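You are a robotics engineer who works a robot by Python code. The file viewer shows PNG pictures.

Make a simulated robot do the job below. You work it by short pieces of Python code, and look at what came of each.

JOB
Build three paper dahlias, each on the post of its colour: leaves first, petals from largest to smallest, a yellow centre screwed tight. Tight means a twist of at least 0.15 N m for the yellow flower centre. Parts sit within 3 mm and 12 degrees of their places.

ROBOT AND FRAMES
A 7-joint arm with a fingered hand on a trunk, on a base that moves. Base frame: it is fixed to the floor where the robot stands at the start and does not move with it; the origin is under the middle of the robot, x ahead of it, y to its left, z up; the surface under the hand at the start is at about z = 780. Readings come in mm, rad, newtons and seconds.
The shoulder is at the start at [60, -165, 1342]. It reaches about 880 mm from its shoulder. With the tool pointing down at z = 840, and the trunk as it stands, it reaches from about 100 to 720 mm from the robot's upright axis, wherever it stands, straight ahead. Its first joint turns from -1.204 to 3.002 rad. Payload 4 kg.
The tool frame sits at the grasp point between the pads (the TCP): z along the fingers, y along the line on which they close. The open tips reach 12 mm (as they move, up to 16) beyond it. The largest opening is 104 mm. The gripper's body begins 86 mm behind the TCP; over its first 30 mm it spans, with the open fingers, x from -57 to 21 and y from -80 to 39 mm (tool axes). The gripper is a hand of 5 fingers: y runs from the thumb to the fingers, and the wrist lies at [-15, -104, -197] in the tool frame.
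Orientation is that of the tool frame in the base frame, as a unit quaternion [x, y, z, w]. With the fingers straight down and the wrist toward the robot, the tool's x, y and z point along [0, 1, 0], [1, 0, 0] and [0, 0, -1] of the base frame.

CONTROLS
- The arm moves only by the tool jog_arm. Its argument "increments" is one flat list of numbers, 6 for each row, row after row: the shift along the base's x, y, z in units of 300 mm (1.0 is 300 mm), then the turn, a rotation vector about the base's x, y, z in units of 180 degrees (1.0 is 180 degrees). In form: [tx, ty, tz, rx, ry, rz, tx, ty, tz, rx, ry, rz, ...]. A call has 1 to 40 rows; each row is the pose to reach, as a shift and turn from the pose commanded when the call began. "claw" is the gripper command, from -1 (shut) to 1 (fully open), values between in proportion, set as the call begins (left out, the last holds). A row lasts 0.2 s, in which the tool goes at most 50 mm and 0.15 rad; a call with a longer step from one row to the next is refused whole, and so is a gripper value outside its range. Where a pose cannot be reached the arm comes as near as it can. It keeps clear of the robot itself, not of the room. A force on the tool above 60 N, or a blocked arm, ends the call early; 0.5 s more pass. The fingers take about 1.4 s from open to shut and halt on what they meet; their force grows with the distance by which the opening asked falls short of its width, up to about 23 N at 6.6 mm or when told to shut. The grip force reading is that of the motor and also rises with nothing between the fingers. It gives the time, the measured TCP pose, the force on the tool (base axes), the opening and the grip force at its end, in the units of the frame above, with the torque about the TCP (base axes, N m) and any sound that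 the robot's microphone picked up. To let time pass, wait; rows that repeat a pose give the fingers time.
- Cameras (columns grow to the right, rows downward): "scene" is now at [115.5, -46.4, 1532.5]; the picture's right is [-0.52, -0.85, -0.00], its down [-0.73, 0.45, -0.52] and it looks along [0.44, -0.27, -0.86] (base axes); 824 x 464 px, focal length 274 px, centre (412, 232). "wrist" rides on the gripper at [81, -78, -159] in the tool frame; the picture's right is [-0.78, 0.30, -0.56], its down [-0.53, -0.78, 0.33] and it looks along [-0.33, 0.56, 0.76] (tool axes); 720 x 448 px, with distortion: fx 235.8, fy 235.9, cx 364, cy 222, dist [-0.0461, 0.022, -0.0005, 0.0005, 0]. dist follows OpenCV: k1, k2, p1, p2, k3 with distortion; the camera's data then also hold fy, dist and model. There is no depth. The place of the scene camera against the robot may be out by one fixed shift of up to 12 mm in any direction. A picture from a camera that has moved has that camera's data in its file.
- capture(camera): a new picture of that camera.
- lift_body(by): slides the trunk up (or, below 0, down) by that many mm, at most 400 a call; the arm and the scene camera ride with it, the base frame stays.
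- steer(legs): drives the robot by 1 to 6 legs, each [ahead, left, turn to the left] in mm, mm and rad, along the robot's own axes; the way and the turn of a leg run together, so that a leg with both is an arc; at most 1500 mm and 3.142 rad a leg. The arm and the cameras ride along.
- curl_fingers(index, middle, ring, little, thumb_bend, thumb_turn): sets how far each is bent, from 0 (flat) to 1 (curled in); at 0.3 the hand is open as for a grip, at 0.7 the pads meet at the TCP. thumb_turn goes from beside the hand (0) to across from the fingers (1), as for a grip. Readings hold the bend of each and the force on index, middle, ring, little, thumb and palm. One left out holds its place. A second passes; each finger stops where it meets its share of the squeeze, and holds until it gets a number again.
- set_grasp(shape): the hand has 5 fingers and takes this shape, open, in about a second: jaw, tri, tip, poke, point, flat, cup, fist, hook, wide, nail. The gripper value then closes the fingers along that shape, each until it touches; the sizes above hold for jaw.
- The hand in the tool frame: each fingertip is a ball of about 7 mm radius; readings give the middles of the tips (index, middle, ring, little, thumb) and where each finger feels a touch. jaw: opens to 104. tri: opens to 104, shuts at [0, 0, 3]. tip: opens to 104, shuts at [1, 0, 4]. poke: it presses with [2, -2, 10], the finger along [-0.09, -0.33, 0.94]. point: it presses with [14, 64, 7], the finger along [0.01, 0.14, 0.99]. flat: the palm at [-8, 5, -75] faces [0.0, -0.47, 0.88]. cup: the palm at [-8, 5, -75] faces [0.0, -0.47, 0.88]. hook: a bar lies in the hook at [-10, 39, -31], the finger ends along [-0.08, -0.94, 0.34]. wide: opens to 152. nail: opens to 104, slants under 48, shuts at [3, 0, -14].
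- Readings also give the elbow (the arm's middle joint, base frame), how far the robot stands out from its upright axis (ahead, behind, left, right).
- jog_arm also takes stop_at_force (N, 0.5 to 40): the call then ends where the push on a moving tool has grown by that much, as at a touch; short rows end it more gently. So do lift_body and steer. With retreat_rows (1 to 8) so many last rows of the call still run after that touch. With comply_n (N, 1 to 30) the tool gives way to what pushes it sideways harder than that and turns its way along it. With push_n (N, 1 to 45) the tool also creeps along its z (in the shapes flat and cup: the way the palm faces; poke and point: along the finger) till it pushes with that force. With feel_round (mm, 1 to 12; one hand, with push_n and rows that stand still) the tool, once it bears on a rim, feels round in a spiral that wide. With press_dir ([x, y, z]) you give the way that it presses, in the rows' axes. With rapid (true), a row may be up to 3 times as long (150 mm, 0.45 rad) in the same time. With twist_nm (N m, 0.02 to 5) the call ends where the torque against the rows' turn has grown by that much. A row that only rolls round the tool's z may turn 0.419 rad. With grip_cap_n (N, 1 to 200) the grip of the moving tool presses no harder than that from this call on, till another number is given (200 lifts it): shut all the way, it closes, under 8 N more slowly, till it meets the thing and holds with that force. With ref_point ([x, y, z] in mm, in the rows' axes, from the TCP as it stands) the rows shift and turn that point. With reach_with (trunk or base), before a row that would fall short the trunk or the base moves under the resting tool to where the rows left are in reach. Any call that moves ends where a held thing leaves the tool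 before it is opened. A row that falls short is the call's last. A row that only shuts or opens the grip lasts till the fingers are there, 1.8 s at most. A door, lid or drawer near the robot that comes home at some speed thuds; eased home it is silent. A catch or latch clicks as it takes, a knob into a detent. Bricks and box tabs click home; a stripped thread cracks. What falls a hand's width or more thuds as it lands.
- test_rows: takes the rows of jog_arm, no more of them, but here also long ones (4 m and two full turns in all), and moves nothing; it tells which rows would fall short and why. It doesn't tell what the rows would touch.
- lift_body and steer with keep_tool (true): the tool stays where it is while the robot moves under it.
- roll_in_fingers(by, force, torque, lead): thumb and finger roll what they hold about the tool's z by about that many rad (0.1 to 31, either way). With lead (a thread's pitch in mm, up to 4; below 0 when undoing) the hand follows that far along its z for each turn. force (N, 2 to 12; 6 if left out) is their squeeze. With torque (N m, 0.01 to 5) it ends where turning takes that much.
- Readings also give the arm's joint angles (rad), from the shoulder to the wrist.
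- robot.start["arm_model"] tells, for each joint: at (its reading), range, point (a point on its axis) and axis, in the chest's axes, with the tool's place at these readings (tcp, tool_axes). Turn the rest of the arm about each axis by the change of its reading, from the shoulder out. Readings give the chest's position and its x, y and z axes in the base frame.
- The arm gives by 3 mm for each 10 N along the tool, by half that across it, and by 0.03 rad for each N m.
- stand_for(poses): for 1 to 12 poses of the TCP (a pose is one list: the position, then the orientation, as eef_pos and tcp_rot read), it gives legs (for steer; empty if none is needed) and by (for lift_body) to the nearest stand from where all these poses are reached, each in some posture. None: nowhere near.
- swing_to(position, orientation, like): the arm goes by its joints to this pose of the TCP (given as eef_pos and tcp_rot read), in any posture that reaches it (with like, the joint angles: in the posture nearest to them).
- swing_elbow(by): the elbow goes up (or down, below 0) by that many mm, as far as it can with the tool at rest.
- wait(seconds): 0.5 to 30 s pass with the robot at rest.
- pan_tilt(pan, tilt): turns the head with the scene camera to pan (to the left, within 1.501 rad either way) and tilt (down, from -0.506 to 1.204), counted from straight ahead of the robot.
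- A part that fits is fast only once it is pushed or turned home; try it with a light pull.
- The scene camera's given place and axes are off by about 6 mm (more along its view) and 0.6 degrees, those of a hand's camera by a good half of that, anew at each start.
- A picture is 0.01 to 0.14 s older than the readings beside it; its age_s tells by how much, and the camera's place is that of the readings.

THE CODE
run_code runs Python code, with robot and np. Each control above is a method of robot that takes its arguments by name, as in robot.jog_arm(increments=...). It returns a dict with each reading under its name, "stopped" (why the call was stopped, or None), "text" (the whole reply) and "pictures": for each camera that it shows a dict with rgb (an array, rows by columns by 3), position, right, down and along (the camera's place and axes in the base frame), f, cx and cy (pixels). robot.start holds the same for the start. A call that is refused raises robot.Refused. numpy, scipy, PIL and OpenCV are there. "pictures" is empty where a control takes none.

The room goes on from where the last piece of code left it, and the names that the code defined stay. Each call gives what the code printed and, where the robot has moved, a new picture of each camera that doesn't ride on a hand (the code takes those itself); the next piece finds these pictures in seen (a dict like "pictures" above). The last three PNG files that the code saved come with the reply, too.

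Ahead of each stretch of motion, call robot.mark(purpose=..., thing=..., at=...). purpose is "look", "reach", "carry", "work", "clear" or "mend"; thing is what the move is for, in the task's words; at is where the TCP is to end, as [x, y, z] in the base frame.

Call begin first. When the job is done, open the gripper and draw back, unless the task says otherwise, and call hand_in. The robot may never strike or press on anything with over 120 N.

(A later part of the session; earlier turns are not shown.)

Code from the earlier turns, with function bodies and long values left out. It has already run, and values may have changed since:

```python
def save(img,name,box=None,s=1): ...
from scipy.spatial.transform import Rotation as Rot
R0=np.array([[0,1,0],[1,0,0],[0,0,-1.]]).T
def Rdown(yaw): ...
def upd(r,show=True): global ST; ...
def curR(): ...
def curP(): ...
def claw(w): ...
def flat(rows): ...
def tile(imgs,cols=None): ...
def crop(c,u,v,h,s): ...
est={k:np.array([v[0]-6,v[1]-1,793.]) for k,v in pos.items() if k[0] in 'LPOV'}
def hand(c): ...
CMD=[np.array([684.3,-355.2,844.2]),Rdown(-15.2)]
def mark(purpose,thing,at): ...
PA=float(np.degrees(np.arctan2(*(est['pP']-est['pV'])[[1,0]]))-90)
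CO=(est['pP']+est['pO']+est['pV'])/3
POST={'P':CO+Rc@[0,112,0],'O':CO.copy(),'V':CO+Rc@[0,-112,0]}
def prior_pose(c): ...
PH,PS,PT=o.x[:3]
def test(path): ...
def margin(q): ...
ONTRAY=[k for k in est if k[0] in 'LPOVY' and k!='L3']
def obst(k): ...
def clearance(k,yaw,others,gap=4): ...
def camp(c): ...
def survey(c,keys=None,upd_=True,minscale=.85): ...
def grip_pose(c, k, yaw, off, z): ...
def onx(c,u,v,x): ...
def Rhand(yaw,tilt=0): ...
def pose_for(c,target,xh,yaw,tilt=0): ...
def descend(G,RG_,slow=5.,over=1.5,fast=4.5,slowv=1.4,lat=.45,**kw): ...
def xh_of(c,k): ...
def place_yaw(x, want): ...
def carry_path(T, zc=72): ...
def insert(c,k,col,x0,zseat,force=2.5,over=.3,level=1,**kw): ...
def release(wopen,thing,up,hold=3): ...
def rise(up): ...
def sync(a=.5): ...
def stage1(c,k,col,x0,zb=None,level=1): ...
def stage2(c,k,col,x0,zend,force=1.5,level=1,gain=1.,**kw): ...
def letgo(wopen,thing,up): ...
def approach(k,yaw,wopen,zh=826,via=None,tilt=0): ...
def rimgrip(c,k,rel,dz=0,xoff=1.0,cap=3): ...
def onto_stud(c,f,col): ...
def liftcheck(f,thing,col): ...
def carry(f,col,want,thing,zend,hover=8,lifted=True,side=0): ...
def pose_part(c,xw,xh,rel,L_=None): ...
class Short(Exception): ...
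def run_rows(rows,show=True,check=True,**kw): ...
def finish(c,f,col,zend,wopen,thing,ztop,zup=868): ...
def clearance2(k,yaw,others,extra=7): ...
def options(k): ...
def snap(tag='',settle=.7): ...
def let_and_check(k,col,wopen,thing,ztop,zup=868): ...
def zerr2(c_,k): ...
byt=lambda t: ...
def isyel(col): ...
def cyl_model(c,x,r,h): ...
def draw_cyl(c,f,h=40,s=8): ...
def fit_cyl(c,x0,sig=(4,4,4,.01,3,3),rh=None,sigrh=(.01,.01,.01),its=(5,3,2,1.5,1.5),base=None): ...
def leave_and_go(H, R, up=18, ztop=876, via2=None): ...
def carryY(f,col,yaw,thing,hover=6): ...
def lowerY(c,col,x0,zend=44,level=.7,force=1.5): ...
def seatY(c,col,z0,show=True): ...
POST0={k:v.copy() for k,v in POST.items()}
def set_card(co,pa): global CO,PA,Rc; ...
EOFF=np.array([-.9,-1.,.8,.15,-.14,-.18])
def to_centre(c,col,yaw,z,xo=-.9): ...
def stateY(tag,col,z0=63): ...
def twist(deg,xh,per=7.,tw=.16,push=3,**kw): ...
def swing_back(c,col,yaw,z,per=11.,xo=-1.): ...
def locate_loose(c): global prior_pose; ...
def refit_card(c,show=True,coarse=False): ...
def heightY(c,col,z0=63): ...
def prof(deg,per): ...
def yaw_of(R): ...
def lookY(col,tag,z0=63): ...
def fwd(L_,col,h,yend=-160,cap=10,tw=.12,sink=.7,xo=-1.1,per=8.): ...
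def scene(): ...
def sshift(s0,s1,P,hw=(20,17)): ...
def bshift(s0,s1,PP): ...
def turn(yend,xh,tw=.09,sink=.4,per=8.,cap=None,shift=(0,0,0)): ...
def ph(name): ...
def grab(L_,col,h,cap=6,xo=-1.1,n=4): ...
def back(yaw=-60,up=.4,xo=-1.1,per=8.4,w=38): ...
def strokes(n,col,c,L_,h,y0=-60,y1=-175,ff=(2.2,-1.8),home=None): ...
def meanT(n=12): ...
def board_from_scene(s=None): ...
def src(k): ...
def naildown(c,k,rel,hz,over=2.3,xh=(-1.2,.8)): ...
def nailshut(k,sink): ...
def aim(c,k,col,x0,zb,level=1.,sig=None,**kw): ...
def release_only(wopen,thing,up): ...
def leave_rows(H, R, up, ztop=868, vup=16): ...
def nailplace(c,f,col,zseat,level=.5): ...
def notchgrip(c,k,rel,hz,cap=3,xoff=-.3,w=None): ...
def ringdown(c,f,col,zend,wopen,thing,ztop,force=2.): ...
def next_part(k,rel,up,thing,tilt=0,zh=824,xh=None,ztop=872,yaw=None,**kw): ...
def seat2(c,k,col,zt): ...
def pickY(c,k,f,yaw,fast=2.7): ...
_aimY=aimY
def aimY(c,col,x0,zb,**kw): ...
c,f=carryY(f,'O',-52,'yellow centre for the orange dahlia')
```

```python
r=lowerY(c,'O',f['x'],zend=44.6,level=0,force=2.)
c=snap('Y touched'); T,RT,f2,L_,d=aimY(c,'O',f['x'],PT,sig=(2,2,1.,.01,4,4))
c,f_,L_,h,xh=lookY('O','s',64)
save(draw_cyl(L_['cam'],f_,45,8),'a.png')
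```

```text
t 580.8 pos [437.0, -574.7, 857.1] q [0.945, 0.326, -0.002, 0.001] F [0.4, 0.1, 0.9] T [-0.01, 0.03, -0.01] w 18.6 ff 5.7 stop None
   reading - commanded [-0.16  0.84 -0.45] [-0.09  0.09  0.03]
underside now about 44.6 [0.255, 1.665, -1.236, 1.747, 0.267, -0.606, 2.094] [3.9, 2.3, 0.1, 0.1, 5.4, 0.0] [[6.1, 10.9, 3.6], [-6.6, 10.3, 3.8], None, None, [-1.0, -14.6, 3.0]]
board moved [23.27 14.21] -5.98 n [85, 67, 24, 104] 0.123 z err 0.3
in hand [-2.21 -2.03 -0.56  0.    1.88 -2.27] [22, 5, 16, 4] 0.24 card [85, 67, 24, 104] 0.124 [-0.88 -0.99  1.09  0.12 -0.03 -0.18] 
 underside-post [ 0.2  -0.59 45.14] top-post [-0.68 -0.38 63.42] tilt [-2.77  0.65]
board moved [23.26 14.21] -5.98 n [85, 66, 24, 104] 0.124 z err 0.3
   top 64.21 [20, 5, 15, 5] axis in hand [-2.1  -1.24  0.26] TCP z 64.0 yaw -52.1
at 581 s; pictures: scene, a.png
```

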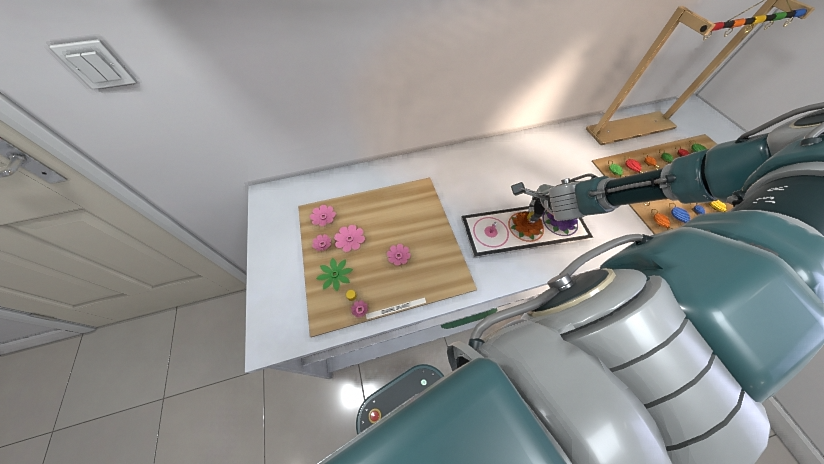

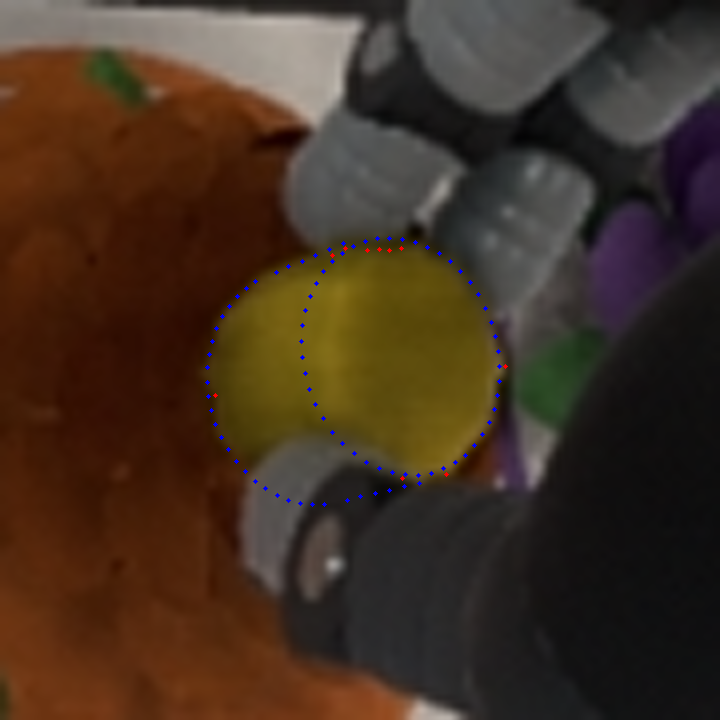

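```python
mark('work','yellow centre on the orange dahlia',POST0['O']+[0,0,61])
r=twist(168,xh,per=8,tw=.1,push=2.5); print(r.get('touch'))
c,f_,L_,h,xh=lookY('O','s',64)
if not r['stopped']:
    r=back(-52,up=0,w=35); c,f_,L_,h,xh=lookY('O','s',64)
save(draw_cyl(L_['cam'],f_,45,8),'a.png')
```

```text
Traceback (most recent call last):
  File "code167", line 2, in <module>
    r=twist(168,xh,per=8,tw=.1,push=2.5); print(r.get('touch'))
  File "code114", line 7, in twist
    r=run_rows(rows,ref_point=[float(a) for a in ref],**kw)
  File "code76", line 7, in run_rows
    if 'every row' not in t: raise Short(t)
                             ^^^^^^^^^^^^^^
Short: would fall short: row 21, 22 (row 21: joint 3, 7 at its end (1 is at the shoulder); short by 3.0 mm and 0.157 rad; another posture of the arm reaches the last pose; with reach_with the robot looks for a place from which the rows are in reach)
at 581 s; pictures: scene
```

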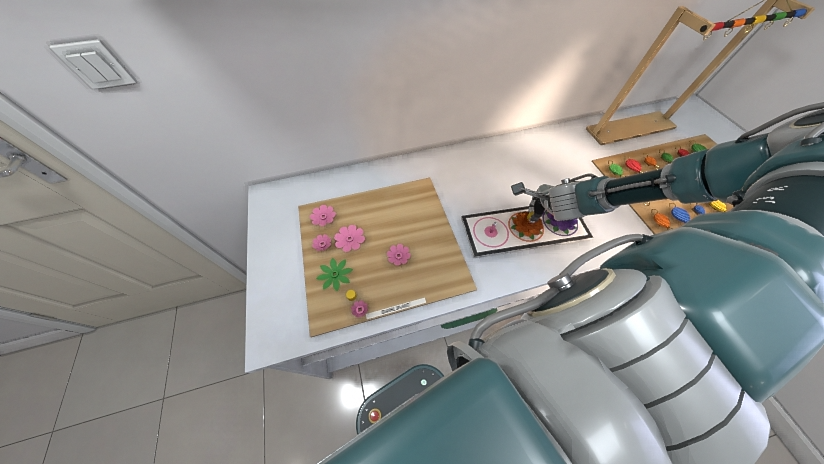

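```python
r=twist(135,xh,per=8,tw=.1,push=2.5); print(r.get('touch'))
c,f_,L_,h,xh=lookY('O','s',64)
if not r['stopped']:
    r=back(-52,up=0,w=35); c,f_,L_,h,xh=lookY('O','s',64)
save(draw_cyl(L_['cam'],f_,45,8),'a.png')
```

```text
t 584.9 pos [432.9, -573.9, 856.9] q [-0.663, 0.749, 0.0, -0.001] F [-1.0, 0.3, 1.7] T [0.03, 0.01, 0.07] w 19.1 ff 5.4 stop None
   reading - commanded [0. 0. 0.] [0. 0. 0.]
turned -135.0 [4.0, 2.7, 0.1, 0.1, 5.0, 0.0] [0.501, 1.176, -0.829, 1.025, 1.318, -1.791, 3.012]
[[5.8, 10.3, 3.6], [-7.5, 11.4, 3.9], None, None, [-0.3, -13.9, 2.7]]
board moved [23.38 14.37] -6.26 n [103, 53, 20, 116] 0.139 z err -1.0
   top 63.91 [16, 3, 9, 7] axis in hand [-2.04 -0.95  1.46] TCP z 62.5 yaw 172.9
t 590.0 back [0.145, 1.676, -1.148, 1.745, 0.248, -0.583, 2.133] None [-0.42  1.82 -0.35]
board moved [22.2  16.33] -6.3 n [84, 68, 24, 93] 0.119 z err -0.9
   top 64.03 [20, 9, 19, 11] axis in hand [-3.15  1.85  1.4 ] TCP z 62.6 yaw -52.1
at 590 s; pictures: scene, a.png
```

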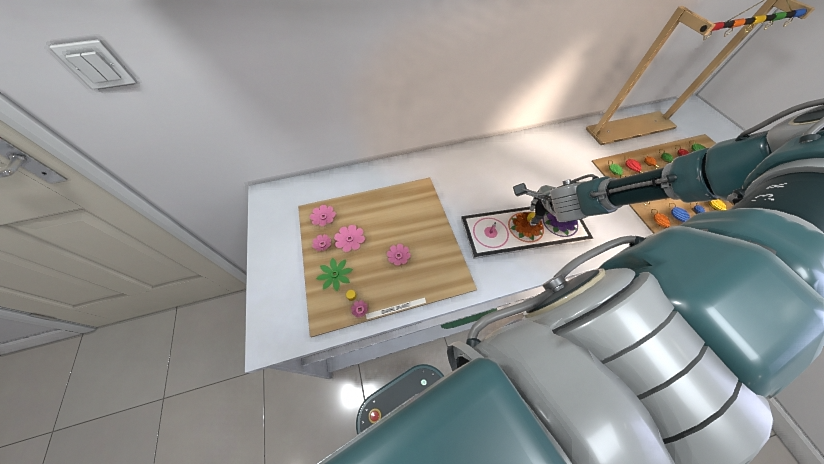

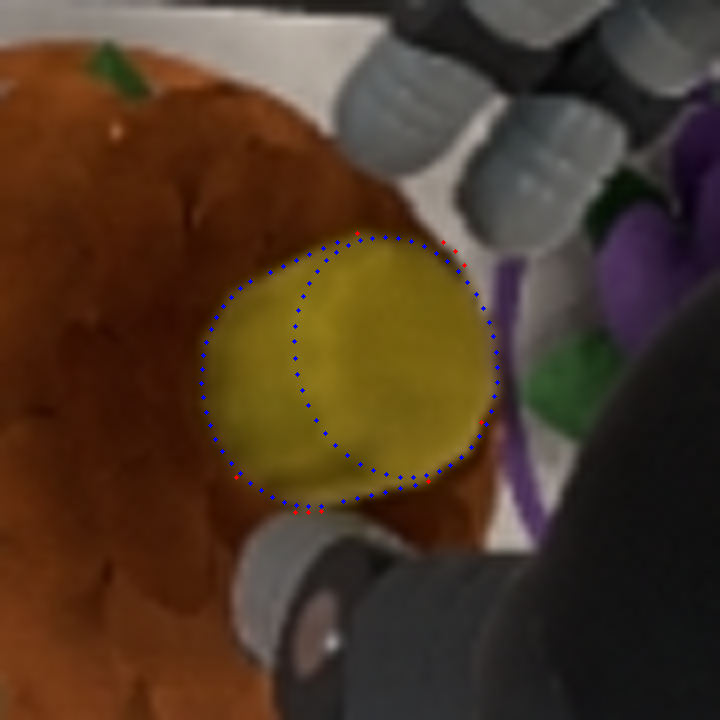

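```python
def grab(L_,col,h,cap=6,xo=-1.2,n=5):
    z=max(h-.9,61.4); d=POST[col]+[0,0,z]-(L_['R']@R0.T)@[xo,0,0]-L_['P']
    r=run_rows([np.r_[.8*d/300,0,0,0]]*n,show=False,claw=-1,grip_cap_n=cap); tc=r.get('touch') or [None]*5
    ok=all(tc[i] is not None and tc[i][2]<6.5 for i in(0,1,4))
    print('t',r['clock'],'grab',np.round(d,1),r['finger forces'],r['width'],'' if ok else tc); return r,ok
def strokes(n,col,c,L_,h,y0=-46,y1=-178,ff=(1.,-1.),home=None,hstop=60.75,emax=2.5):
    home=POST0[col] if home is None else home
    for i in range(n):
        if h<hstop: break
        r,ok=grab(L_,col,h)
        if not ok: print('BAD GRIP'); return r,c,L_,h
        e=.4*(home-POST[col])[:2]; e*=min(1,emax/(np.linalg.norm(e)+1e-9))
        r=turn(y1,[-1.2,-.2],shift=np.r_[np.array(ff)+e,0],tw=.08)
        if r['stopped']: return r,c,L_,h
        r=back(y0,w=35); c,f_,L_,h,xh=lookY(col,'s',h)
        if np.linalg.norm(xh[:2]-[-1.1,0])>5: print('OFF'); break
    return None,c,L_,h
rs,c,L_,h=strokes(4,'O',c,L_,h)
```

```text
t 591.5 grab [0.3 2.7 0.5] [3.2, 1.6, 0.0, 0.1, 4.0, 0.1] 18.8 
t 595.3 turned -126.0 F [0.3, 0.4, -0.3] T [0.01, -0.04, 0.05] [4.5, 2.3, 0.1, 0.0, 5.4, 0.0] w 17.8 None [-0.84 -0.31  0.03] [0.468, 1.199, -0.824, 1.11, 1.251, -1.772, 2.936]
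t 600.6 back [0.119, 1.693, -1.157, 1.735, 0.124, -0.506, 2.171] None [-1.2  -0.66  0.13]
board moved [20.85 14.92] -6.51 n [92, 68, 24, 107] 0.116 z err -0.7
   top 63.61 [19, 11, 21, 11] axis in hand [-3.13  2.47  0.15] TCP z 63.5 yaw -46.0
t 602.0 grab [ 0.4  3.1 -0.7] [1.9, 1.2, 0.1, 0.0, 2.7, 0.0] 18.3 
t 606.0 turned -132.0 F [-1.0, 1.6, 2.0] T [0.03, 0.04, 0.04] [3.9, 4.4, 0.1, 0.0, 5.6, 0.0] w 17.3 None [ 1.05  0.14 -1.08] [0.48, 1.201, -0.843, 1.101, 1.264, -1.77, 2.927]
t 611.2 back [0.129, 1.695, -1.164, 1.737, 0.143, -0.506, 2.154] None [-2.11  0.29 -0.98]
board moved [18.98 16.03] -7.04 n [96, 69, 24, 108] 0.125 z err -0.3
   top 63.58 [19, 12, 19, 11] axis in hand [-4.07  2.76  0.84] TCP z 62.7 yaw -46.2
t 612.6 grab [ 0.  4. -0.] [1.9, 2.3, 0.1, 0.1, 4.4, 0.0] 18.0 
t 616.6 turned -132.0 F [0.5, 1.6, 0.3] T [0.02, 0.0, 0.02] [2.2, 2.9, 0.0, 0.1, 4.7, 0.0] w 18.1 None [ 0.96  1.04 -0.54] [0.457, 1.201, -0.819, 1.108, 1.257, -1.763, 2.929]
t 621.6 back [0.103, 1.689, -1.147, 1.733, 0.129, -0.506, 2.168] None [-1.1   1.29 -0.74]
board moved [19.47 14.49] -7.45 n [94, 64, 24, 107] 0.117 z err -1.2
   top 63.23 [19, 8, 20, 12] axis in hand [-1.55  2.    1.25] TCP z 62.0 yaw -46.1
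t 623.1 grab [1.2 1.6 0.3] [2.4, 1.9, 0.1, 0.0, 4.1, 0.1] 18.1 
t 627.3 turned -132.0 F [1.0, -0.6, -0.3] T [0.02, 0.01, -0.01] [2.6, 2.3, 0.0, 0.0, 5.1, 0.0] w 18.1 None [ 1.21  0.19 -0.72] [0.457, 1.197, -0.817, 1.1, 1.253, -1.766, 2.92]
t 632.3 back [0.099, 1.689, -1.148, 1.728, 0.112, -0.501, 2.187] None [-0.95 -1.06 -0.72]
board moved [18.42 12.81] -7.43 n [97, 68, 24, 107] 0.123 z err -1.0
   top 62.94 [16, 14, 20, 10] axis in hand [-2.77  2.1   0.55] TCP z 62.4 yaw -46.1
at 632 s; pictures: scene
```

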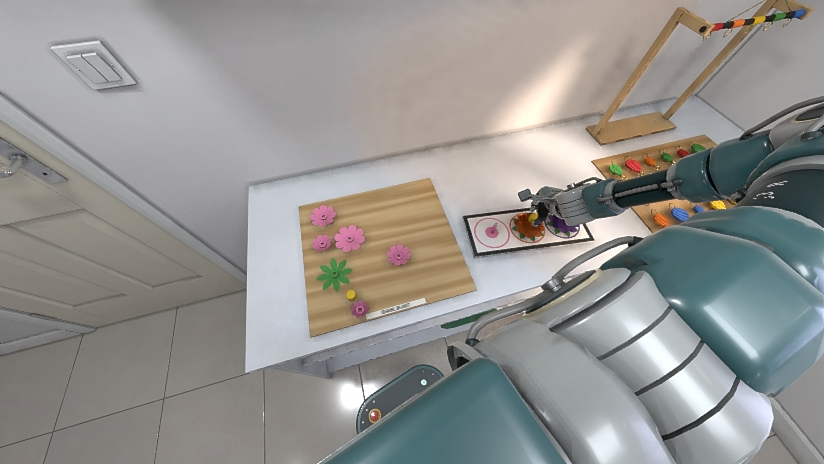

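```python
def back(yaw=-60,up=.4,xo=-1.1,per=8.4,w=35,shift=(.5,2.3)):
    y0=yaw_of(CMD[1]); y0-=360*(y0>90); deg=yaw-y0; s=np.r_[0,0,prof(deg,per)]; ref=Rhand(y0)@[xo,0,0]
    rows=np.c_[np.outer(s,shift)/300,(up*np.minimum(1,s*8)+1.5*np.minimum(1,np.minimum(s,1-s)*6))/300,np.zeros((len(s),2)),deg*s/180]
    P0,R0_=CMD[0].copy(),CMD[1].copy()
    r=run_rows(rows,show=False,claw=claw(w),grip_cap_n=200,ref_point=[float(a) for a in ref]); Rz=Rot.from_euler('z',deg,degrees=True).as_matrix()
    CMD[0]=P0+ref-Rz@ref+[*shift,up]; CMD[1]=Rz@R0_; print('t',r['clock'],'back',r['stopped'],curP()-CMD[0]); return r
rs,c,L_,h=strokes(5,'O',c,L_,h,ff=(.3,-1.5),emax=0)
```

```text
t 633.8 grab [ 0.4  2.6 -0.3] [1.9, 2.4, 0.0, 0.1, 2.9, 0.0] 20.3 
t 638.1 turned -132.0 F [0.6, 0.8, -0.3] T [0.01, 0.03, 0.03] [1.9, 2.9, 0.0, 0.1, 5.0, 0.1] w 21.1 None [ 0.48 -0.61 -2.55] [0.459, 1.197, -0.822, 1.1, 1.253, -1.761, 2.915]
t 643.7 back None [ 1.62  1.24 -0.25]
board moved [19.35 13.7 ] -7.76 n [98, 68, 25, 107] 0.129 z err -1.1
   top 62.6 [16, 12, 20, 11] axis in hand [-1.53 -0.74  0.27] TCP z 62.3 yaw -46.2
t 645.8 grab [-0.8 -0.3 -0.6] [4.1, 3.1, 0.0, 0.0, 5.1, 0.0] 16.4 
t 649.9 turned -132.0 F [-0.6, 0.5, 0.6] T [-0.01, 0.01, 0.01] [4.2, 2.9, 0.0, 0.1, 5.3, 0.1] w 17.1 None [-0.01 -0.12 -0.44] [0.463, 1.192, -0.817, 1.094, 1.246, -1.773, 2.916]
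t 655.0 back None [-0.57 -0.47 -1.54]
board moved [18.56 13.44] -8.07 n [97, 69, 24, 108] 0.122 z err -0.8
   top 61.98 [20, 12, 20, 11] axis in hand [-1.44 -0.25  0.52] TCP z 61.5 yaw -46.2
t 657.6 grab [-0.3  0.  -0.1] [4.0, 2.5, 0.0, 0.1, 5.4, 0.0] 17.7 
t 661.6 turned -132.0 F [0.3, 1.0, 2.5] T [0.03, 0.03, 0.01] [3.5, 3.6, 0.0, 0.1, 5.4, 0.0] w 17.7 None [ 0.47 -0.15 -1.7 ] [0.447, 1.192, -0.798, 1.098, 1.243, -1.77, 2.918]
t 666.8 back None [-0.59  0.6  -1.1 ]
board moved [17.56 14.18] -8.11 n [100, 69, 24, 109] 0.133 z err -0.6
   top 61.56 [13, 15, 19, 12] axis in hand [-2.04 -1.34 -0.27] TCP z 61.8 yaw -46.1
t 668.2 grab [-1.6 -0.3 -0.4] [3.2, 1.7, 0.0, 0.0, 4.6, 0.0] 18.8 
t 672.3 turned -132.0 F [-0.7, 0.9, 3.3] T [0.0, -0.02, 0.01] [3.7, 2.1, 0.1, 0.0, 5.4, 0.0] w 16.7 None [-0.48 -0.53 -0.66] [0.454, 1.203, -0.812, 1.108, 1.255, -1.77, 2.923]
t 677.4 back None [-0.54 -0.67 -0.36]
board moved [17.71 14.  ] -8.27 n [98, 68, 24, 107] 0.123 z err -1.1
   top 61.18 [15, 12, 19, 11] axis in hand [-1.57 -0.58 -0.17] TCP z 61.4 yaw -46.1
t 679.3 grab [-0.7 -0.1  0. ] [3.5, 2.5, 0.0, 0.0, 6.4, 0.0] 16.3 
t 683.6 turned -132.0 F [-1.5, 1.3, -0.6] T [0.05, 0.0, 0.01] [5.0, 3.6, 0.0, 0.0, 6.3, 0.0] w 15.5 None [ 0.86  0.05 -1.09] [0.445, 1.196, -0.799, 1.107, 1.246, -1.772, 2.922]
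t 688.8 back None [-1.    0.4  -1.39]
board moved [16.96 14.58] -8.53 n [100, 70, 24, 107] 0.128 z err -0.6
   top 60.66 [19, 12, 20, 12] axis in hand [-1.62 -1.19 -0.71] TCP z 61.4 yaw -46.1
at 689 s; pictures: scene
```

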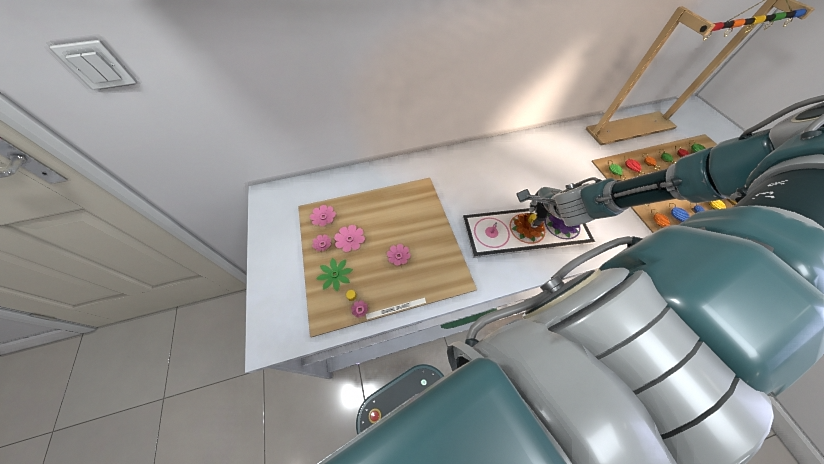

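```python
def seek(c,L_,col,h,y1=-178):
    r,ok=grab(L_,col,h,cap=12)
    if not ok: return r,False
    r=turn(y1,[-1.,-.2],shift=(.2,-1.,0),tw=.075,sink=.1,per=6.5); print(r.get('touch')); return r,True
r,ok=seek(c,L_,'O',h)
c,f_,L_,h,xh=lookY('O','s',h); save(draw_cyl(L_['cam'],f_,45,8),'a.png')
```

```text
t 691.0 grab [-1.2 -0.5  0. ] [3.5, 4.9, 0.0, 0.0, 9.9, 0.0] 16.0 
t 695.7 turned -132.0 F [-0.6, -0.4, -0.2] T [0.01, 0.02, -0.01] [4.8, 6.3, 0.1, 0.1, 9.2, 0.1] w 17.0 None [-0.15 -0.53 -1.92] [0.442, 1.203, -0.796, 1.117, 1.253, -1.773, 2.927]
[[6.2, 11.9, 4.5], [-6.8, 11.2, 4.2], None, None, [-0.2, -13.7, 2.9]]
board moved [17.93 12.96] -8.82 n [106, 60, 22, 109] 0.128 z err -0.5
   top 60.28 [19, 2, 5, 6] axis in hand [-1.12 -0.22 -0.85] TCP z 61.1 yaw -178.2
at 696 s; pictures: scene, a.png
```

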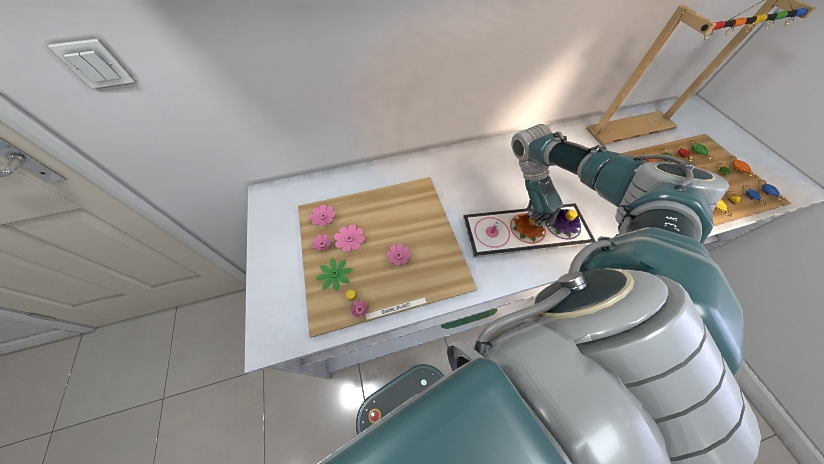

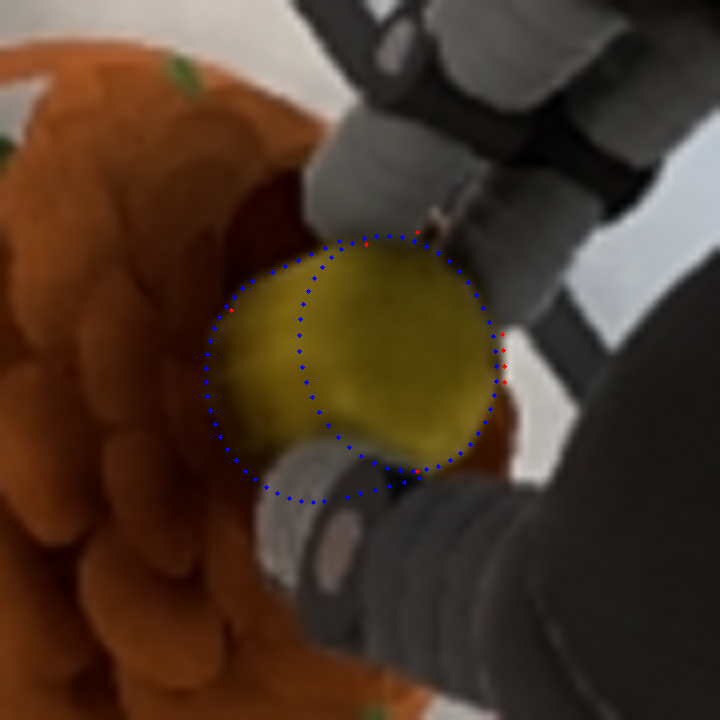

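```python
r=back(-46,up=.2,shift=(.2,1.8)); c,f_,L_,h,xh=lookY('O','s',h)
r,ok=seek(c,L_,'O',h)
c,f_,L_,h,xh=lookY('O','s',h); save(draw_cyl(L_['cam'],f_,45,8),'a.png')
```

```text
t 700.7 back None [-1.71 -0.58 -0.72]
board moved [16.11 13.97] -8.84 n [98, 69, 24, 107] 0.125 z err -0.9
   top 60.19 [17, 13, 22, 10] axis in hand [-1.55 -1.26 -1.32] TCP z 61.5 yaw -46.0
t 702.3 grab [-1.2 -0.6 -0.1] [4.4, 4.4, 0.1, 0.1, 10.1, 0.1] 19.9 
t 706.0 turned -68.4 F [0.1, 0.1, 0.3] T [-0.03, 0.0, 0.05] [6.1, 6.3, 0.0, 0.1, 10.4, 0.0] w 18.8 stopped in row 12: the torque grew by the amount asked; the commanded pose is now the measured one [-0.31 -0.15 -0.58] [0.295, 1.44, -0.977, 1.618, 0.845, -1.353, 2.433]
[[6.1, 11.1, 3.8], [-7.2, 10.6, 3.8], None, None, [-0.8, -13.0, 3.6]]
board moved [16.72 13.72] -9.25 n [82, 47, 22, 76] 0.118 z err -1.1
   top 60.01 [14, 4, 2, 6] axis in hand [-1.03 -0.67 -1.21] TCP z 61.2 yaw -114.6
at 706 s; pictures: scene, a.png
```

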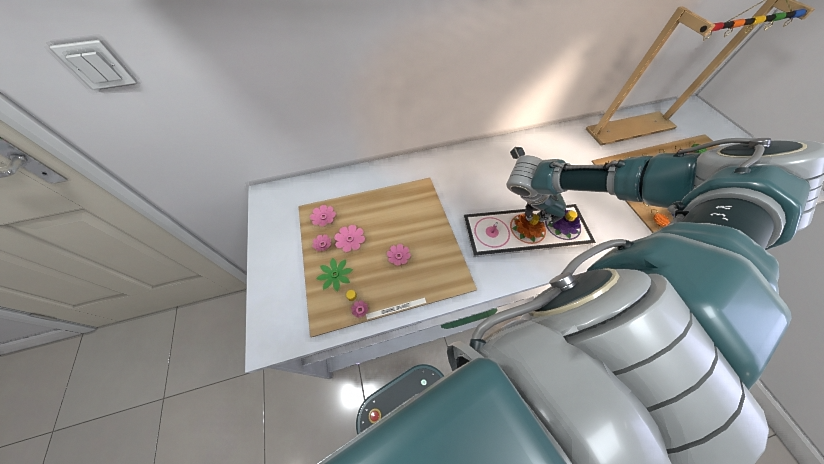

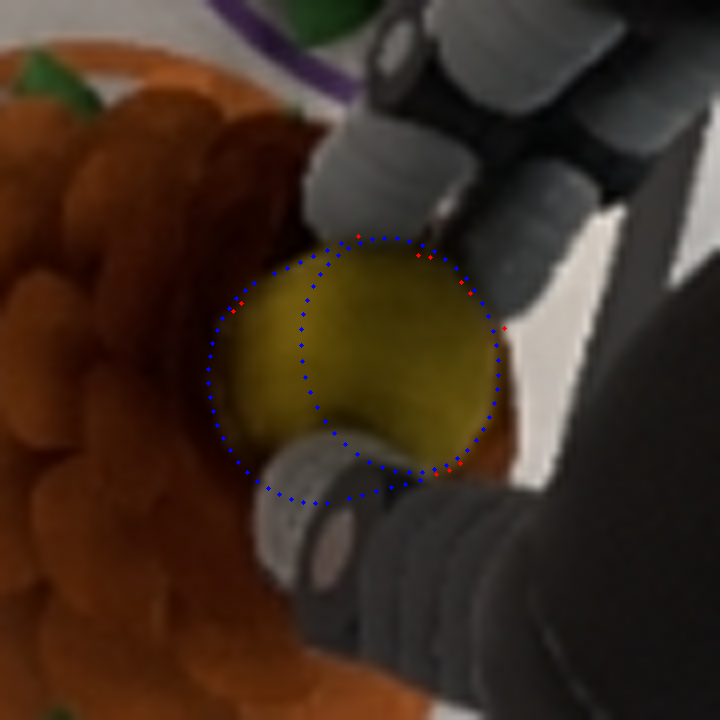

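```python
def hardtwist(deg,xh,tw,push=6,per=3.,pre=4,lead=0.):
    # squeeze and press first, then turn about the centre's axis; lead shifts the hand against the drift
    y0=yaw_of(CMD[1]); y0-=360*(y0>90); s=np.r_[np.zeros(pre),prof(deg,per)]; ref=Rhand(y0)@np.r_[xh[:2],0]; sh=Rhand(y0-deg/2)@[0,lead,0]
    rows=np.c_[np.outer(s,sh/300),np.zeros((len(s),2)),-deg*s/180]; P0,R0_=CMD[0].copy(),CMD[1].copy(); p0=curP()
    r=run_rows(rows,show=False,claw=-1,grip_cap_n=200,ref_point=[float(a) for a in ref],twist_nm=tw,push_n=push)
    a=-((y0-yaw_of(curR())+20)%360-20) if r['stopped'] else -deg; Rz=Rot.from_euler('z',a,degrees=True).as_matrix()
    CMD[0]=P0+ref-Rz@ref+sh*(-a/deg)+[0,0,curP()[2]-p0[2]]; CMD[1]=Rz@R0_
    print('t',r['clock'],'turned',round(a,1),'F',r['contact_force'],'T',r['torque'],r['finger forces'],'w',r['width'],r['stopped'],'\n',r.get('touch')); return r
pa=PA
r=hardtwist(20,xh,.15,lead=-.8)
c,f_,L_,h,xh=lookY('O','s',h); print('board turned',PA-pa)
```

```text
t 708.8 turned -20 F [1.9, 0.8, 4.3] T [0.01, 0.04, 0.12] [11.7, 11.5, 0.0, 0.0, 23.3, 0.1] w 16.4 None 
 [[7.4, 10.0, 2.6], [-8.2, 11.2, 3.9], None, None, [-0.4, -13.6, 3.6]]
board moved [16.82 13.39] -9.3 n [93, 52, 22, 68] 0.133 z err -1.2
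   top 59.73 [19, 0, 2, 4] axis in hand [-0.89 -0.38 -0.74] TCP z 60.5 yaw -134.6
board turned -0.050788780949588386
at 709 s; pictures: scene
```

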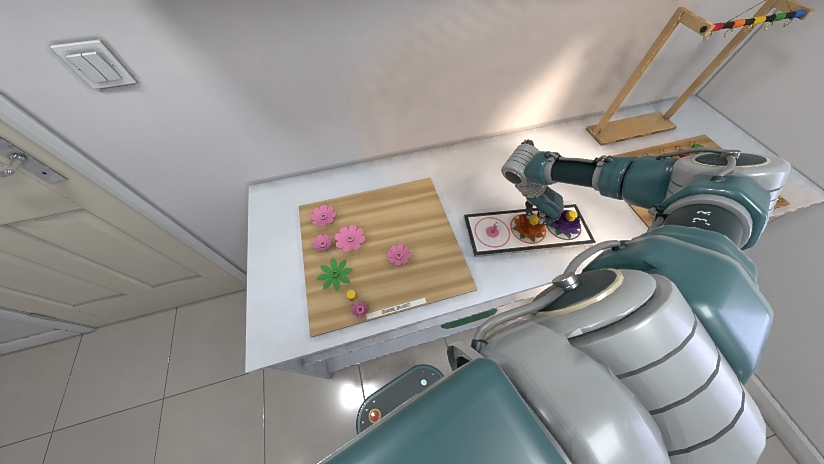

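```python
r=hardtwist(18,xh,.12,pre=0,lead=-.9)
c,f_,L_,h,xh=lookY('O','s',h); print('board turned',PA-pa)
```

```text
t 710.7 turned -18 F [0.4, -1.0, 6.2] T [-0.02, 0.03, 0.14] [12.9, 13.2, 0.0, 0.0, 23.2, 0.0] w 16.5 None 
 [[6.0, 11.1, 3.8], [-8.2, 11.2, 4.0], None, None, [0.0, -13.5, 2.6]]
board moved [15.95 14.05] -9.58 n [99, 52, 22, 79] 0.13 z err -1.0
   top 59.94 [19, 4, 4, 5] axis in hand [-0.82 -0.72 -0.32] TCP z 60.3 yaw -152.6
board turned -0.32704542980201623
at 711 s; pictures: scene
```

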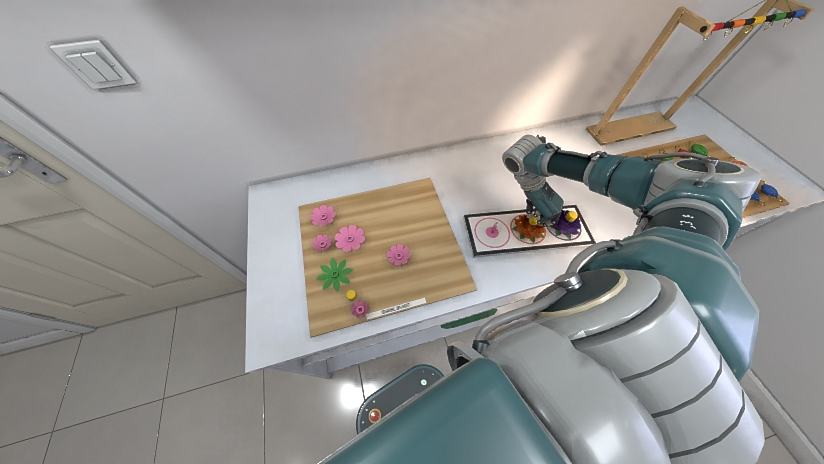

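```python
r=hardtwist(24,xh,.12,pre=0,lead=-1.3)
r=upd(robot.wait(seconds=.5))
c,f_,L_,h,xh=lookY('O','s',h); print('board turned',PA-pa)
```

```text
t 712.9 turned -24 F [-0.6, -3.4, 5.6] T [0.03, 0.03, 0.2] [12.9, 14.1, 0.0, 0.1, 20.2, 0.1] w 15.3 None 
 [[5.6, 10.4, 3.0], [-6.6, 12.6, 5.3], None, None, [1.1, -14.1, 3.2]]
t 713.4 pos [426.7, -574.4, 855.6] q [0.728, -0.686, -0.001, 0.003] F [-1.4, -1.6, 6.8] T [0.02, 0.06, 0.16] w 15.3 ff 22.7 stop None
board moved [16.14 17.01] -10.01 n [107, 63, 22, 105] 0.131 z err -2.0
   top 59.61 [14, 3, 5, 5] axis in hand [-1.48 -2.21 -0.68] TCP z 60.3 yaw -176.7
board turned -0.7592355124923671
at 713 s; pictures: scene
```

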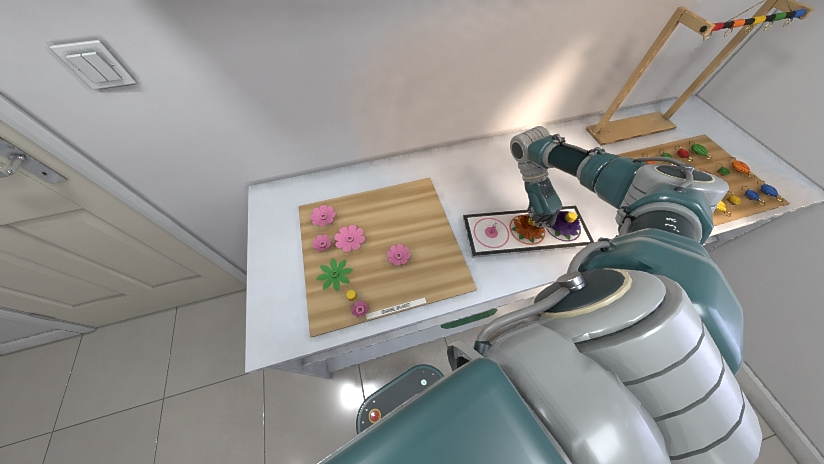

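```python
def regrip_back(L_,col,yaw,xo=(-.9,.6),z=61.5,w=33,unload=1.8):
    y0=yaw_of(CMD[1]); y0-=360*(y0>90); deg=yaw-y0; s=np.r_[0,0,prof(deg,8.)]
    P=POST[col]+[0,0,z]-Rhand(yaw)@np.r_[xo,0]; d=P-L_['P']; d[2]+=unload
    zz=np.r_[unload,unload+.6,np.interp(s[2:],[0,.3,.7,1],[unload+.6,d[2]+1,d[2]+1,d[2]])]
    r=run_rows(np.c_[np.outer(s,d[:2])/300,zz/300,np.zeros((len(s),2)),deg*s/180],show=False,claw=claw(w),grip_cap_n=200); print('t',r['clock'],r['finger forces'],r['torque'],curP()-CMD[0]); return r
r=regrip_back(L_,'O',-125); c,f_,L_,h,xh=lookY('O','s',60); save(crop(c,350,268,45,9),'a.png')
```

```text
t 715.9 [0.0, 0.0, 0.0, 0.0, 0.0, 0.0] [0.02, 0.02, -0.01] [ 2.47  0.72 -4.07]
board moved [16.52 18.32] -9.79 n [84, 50, 22, 74] 0.138 z err -3.1
   top 62.09 [13, 8, 5, 12] axis in hand [-0.82  0.04  1.64] TCP z 60.5 yaw -125.4
at 716 s; pictures: scene, a.png
```

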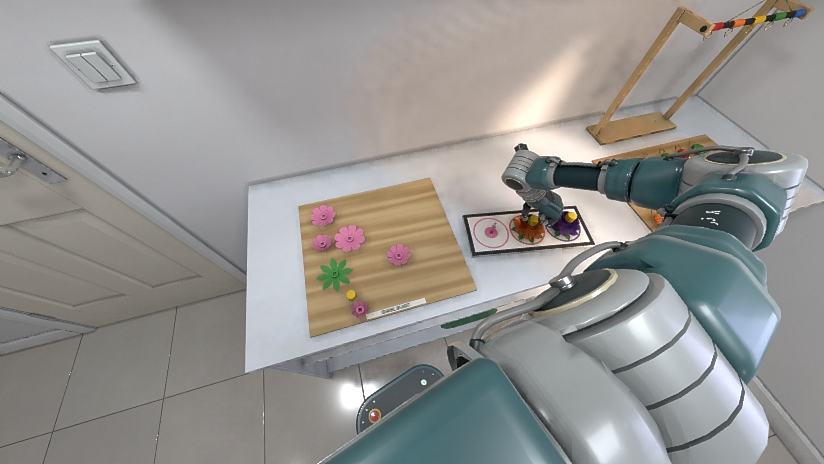

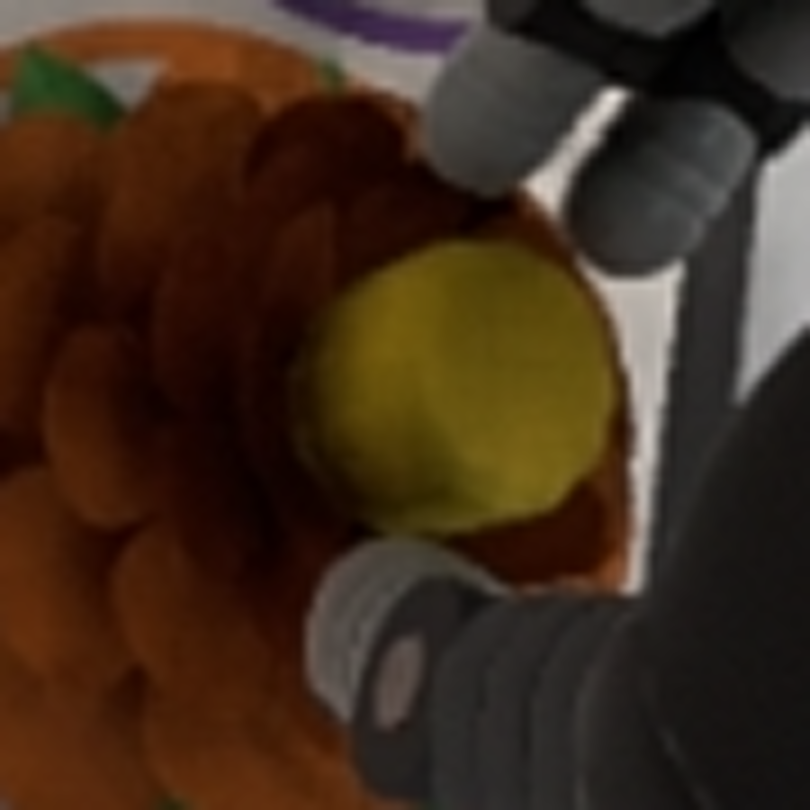

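```python
CMD[0]=curP()
c,f_,L_,h,xh=lookY('O','s',60)
f60=fit_cyl(L_['cam'],[*(POST['O']+[0,0,60]),0,0,0],sig=(.02,.02,.02,.01,.02,.02),its=(1.5,)); print(f60['n'],f60['rms'])
ff=fit_cyl(L_['cam'],[*(POST['O']+[0,0,60]),0,0,0],sig=(2,2,.02,.01,.02,.02),its=(3,2,1.5)); print(ff['x'][:3]-POST['O'],ff['n'],ff['rms'])
br=dict(L_['cam']); br['rgb']=np.clip(br['rgb']*1.8,0,255).astype(np.uint8)
save(tile([draw_cyl(br,f_,35,10),draw_cyl(br,f60,35,10)]),'a.png')
```

```text
board moved [17.77 18.67] -9.79 n [85, 54, 22, 74] 0.14 z err -1.1
   top 62.12 [13, 8, 6, 12] axis in hand [-0.83  0.06  1.65] TCP z 60.5 yaw -125.4
[15, 5, 5, 11] 0.28
[-1.84 -0.08 60.  ] [13, 9, 6, 7] 0.3
at 716 s; pictures: a.png
```

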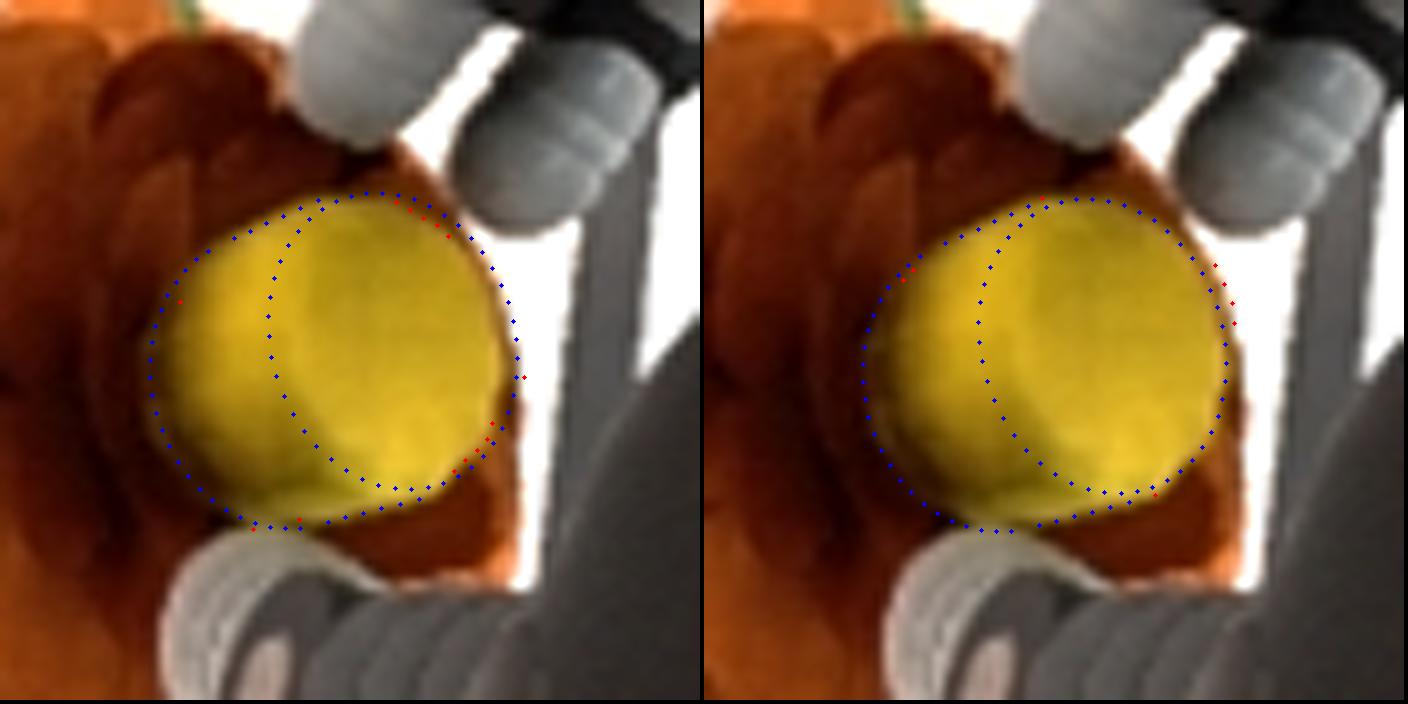

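```python
def hardgrab(L_,col,xo=(-.8,.6),z=61.2):
    d=POST[col]+[0,0,z]-(L_['R']@R0.T)@np.r_[xo,0]-L_['P']
    r=run_rows([np.r_[.8*d/300,0,0,0]]*5,show=False,claw=-1,grip_cap_n=200); tc=r.get('touch') or [None]*5
    ok=all(tc[i] is not None and tc[i][2]<6.5 for i in(0,1,4))
    print('t',r['clock'],'grab',np.round(d,1),r['finger forces'],r['width'],r['torque'],tc); return r,ok
r,ok=hardgrab(L_,'O'); c,f_,L_,h,xh=lookY('O','s',60); pa=PA
if ok:
    r=hardtwist(18,xh,.22,push=8,pre=3,lead=-.6)
    c,f_,L_,h,xh=lookY('O','s',60); print('board turned',PA-pa)
```

```text
t 718.2 grab [-0.4  0.3  0.7] [9.5, 10.8, 0.0, 0.1, 16.6, 0.0] 15.1 [-0.04, 0.02, -0.08] [[7.5, 10.8, 4.4], [-6.3, 11.8, 3.9], None, None, [-0.2, -13.0, 3.7]]
board moved [16.32 18.75] -9.73 n [87, 52, 21, 72] 0.13 z err -0.9
   top 60.13 [19, 4, 2, 6] axis in hand [-1.38  0.67 -0.62] TCP z 60.8 yaw -125.6
t 720.7 turned -18 F [0.3, -0.7, 7.9] T [-0.09, 0.05, 0.04] [13.3, 12.7, 0.0, 0.1, 22.5, 0.0] w 13.4 None 
 [[8.2, 10.0, 4.7], [-6.9, 11.4, 5.7], None, None, [-0.1, -13.7, 3.0]]
board moved [17.28 18.92] -9.96 n [96, 50, 22, 73] 0.132 z err -0.5
   top 59.71 [21, 2, 2, 3] axis in hand [-1.29  0.37 -0.17] TCP z 59.9 yaw -143.3
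board turned -0.23231168943438973
at 721 s; pictures: scene
```

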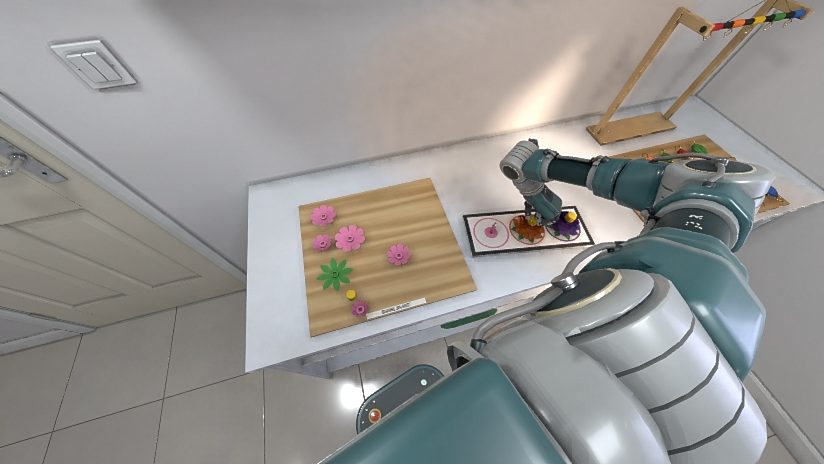

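```python
r=hardtwist(17,xh,.2,push=7,pre=0,lead=-.6)
c,f_,L_,h,xh=lookY('O','s',60); print('board turned',PA-pa)
```

```text
t 723.8 turned -16.0 F [0.7, -0.3, 1.5] T [-0.03, 0.04, 0.21] [13.4, 12.8, 0.0, 0.0, 24.1, 0.0] w 14.6 stopped in row 7: the torque grew by the amount asked; the commanded pose is now the measured one 
 [[7.8, 8.9, 4.3], [-5.5, 11.4, 3.8], None, None, [1.5, -12.7, 3.0]]
board moved [16.13 19.19] -10.9 n [100, 55, 21, 83] 0.138 z err -1.0
   top 59.98 [24, 5, 5, 6] axis in hand [-1.23 -0.07  0.61] TCP z 59.4 yaw -159.2
board turned -1.1735140794562007
at 724 s; pictures: scene
```

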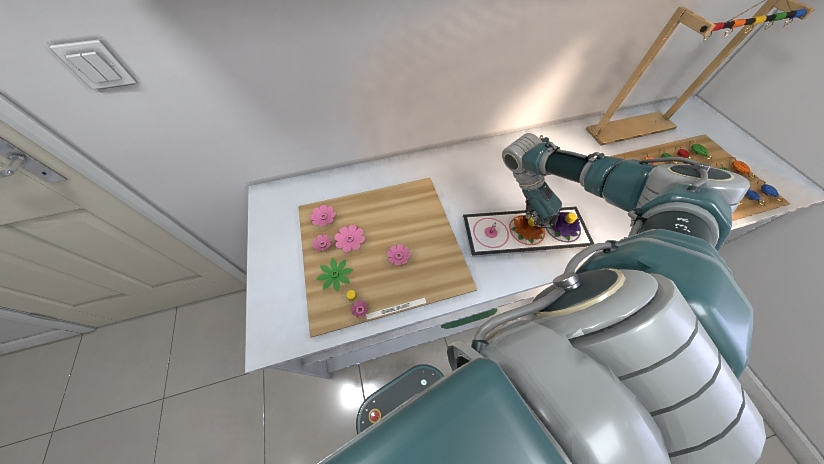

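```python
mark('clear','orange dahlia',CMD[0]+[0,0,20])
CMD[0]=curP(); CMD[1]=curR()
Pv=POST['V']+[0,0,78]-EOFF[:3]; rows=leave_rows(Pv,Rdown(-105),18,ztop=878,vup=10)
rows=np.r_[[[0,0,.5/300,0,0,0]]*2,rows]
t=robot.test_rows(increments=flat(np.r_[rows,rows[-1:]-[0,0,18/300,0,0,0]]))['text'].split('\n')[0]; print(t,POST['V'],np.round(rows[:,:3]*300+CMD[0]))
mark('mend','yellow centre on the purple dahlia',POST['V']+[0,0,61])
r=run_rows(rows,claw=claw(34),grip_cap_n=200); sync(.7)
c,f_,L_,h,xh=lookY('V','s',60); fo,_=heightY(c,'O',60); print('orange top',fo['x'][2]-CO[2],fo['n']); save(c['rgb'],'a.png',None,2)
```

```text
every row is in reach [ 377.91 -671.02  794.45] [[ 426. -571.  854.]
 [ 426. -571.  854.]
 [ 426. -571.  856.]
 [ 426. -571.  862.]
 [ 426. -571.  872.]
 [ 425. -573.  872.]
 [ 422. -578.  873.]
 [ 418. -587.  875.]
 [ 412. -599.  879.]
 [ 407. -611.  887.]
 [ 401. -622.  895.]
 [ 396. -634.  896.]
 [ 391. -645.  893.]
 [ 385. -656.  886.]
 [ 382. -664.  879.]
 [ 380. -668.  874.]
 [ 379. -670.  872.]]
t 728.4 pos [378.4, -668.7, 870.7] q [0.991, -0.133, -0.001, -0.004] F [-0.3, -0.4, 0.1] T [0.0, -0.01, 0.02] w 35.9 ff 0.1 stop None
   reading - commanded [-0.41  1.32 -0.95] [ 0.47  0.05 -0.29]
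board moved [14.89 20.39] -10.91 n [67, 23, 0, 73] 0.118 z err -0.2
   top 60.65 [20, 4, 18, 10] axis in hand [  0.25  -0.89 -16.38] TCP z 77.0 yaw -105.4
orange top 60.180280836159795 [19, 17, 5, 11]
at 728 s; pictures: scene, a.png
```

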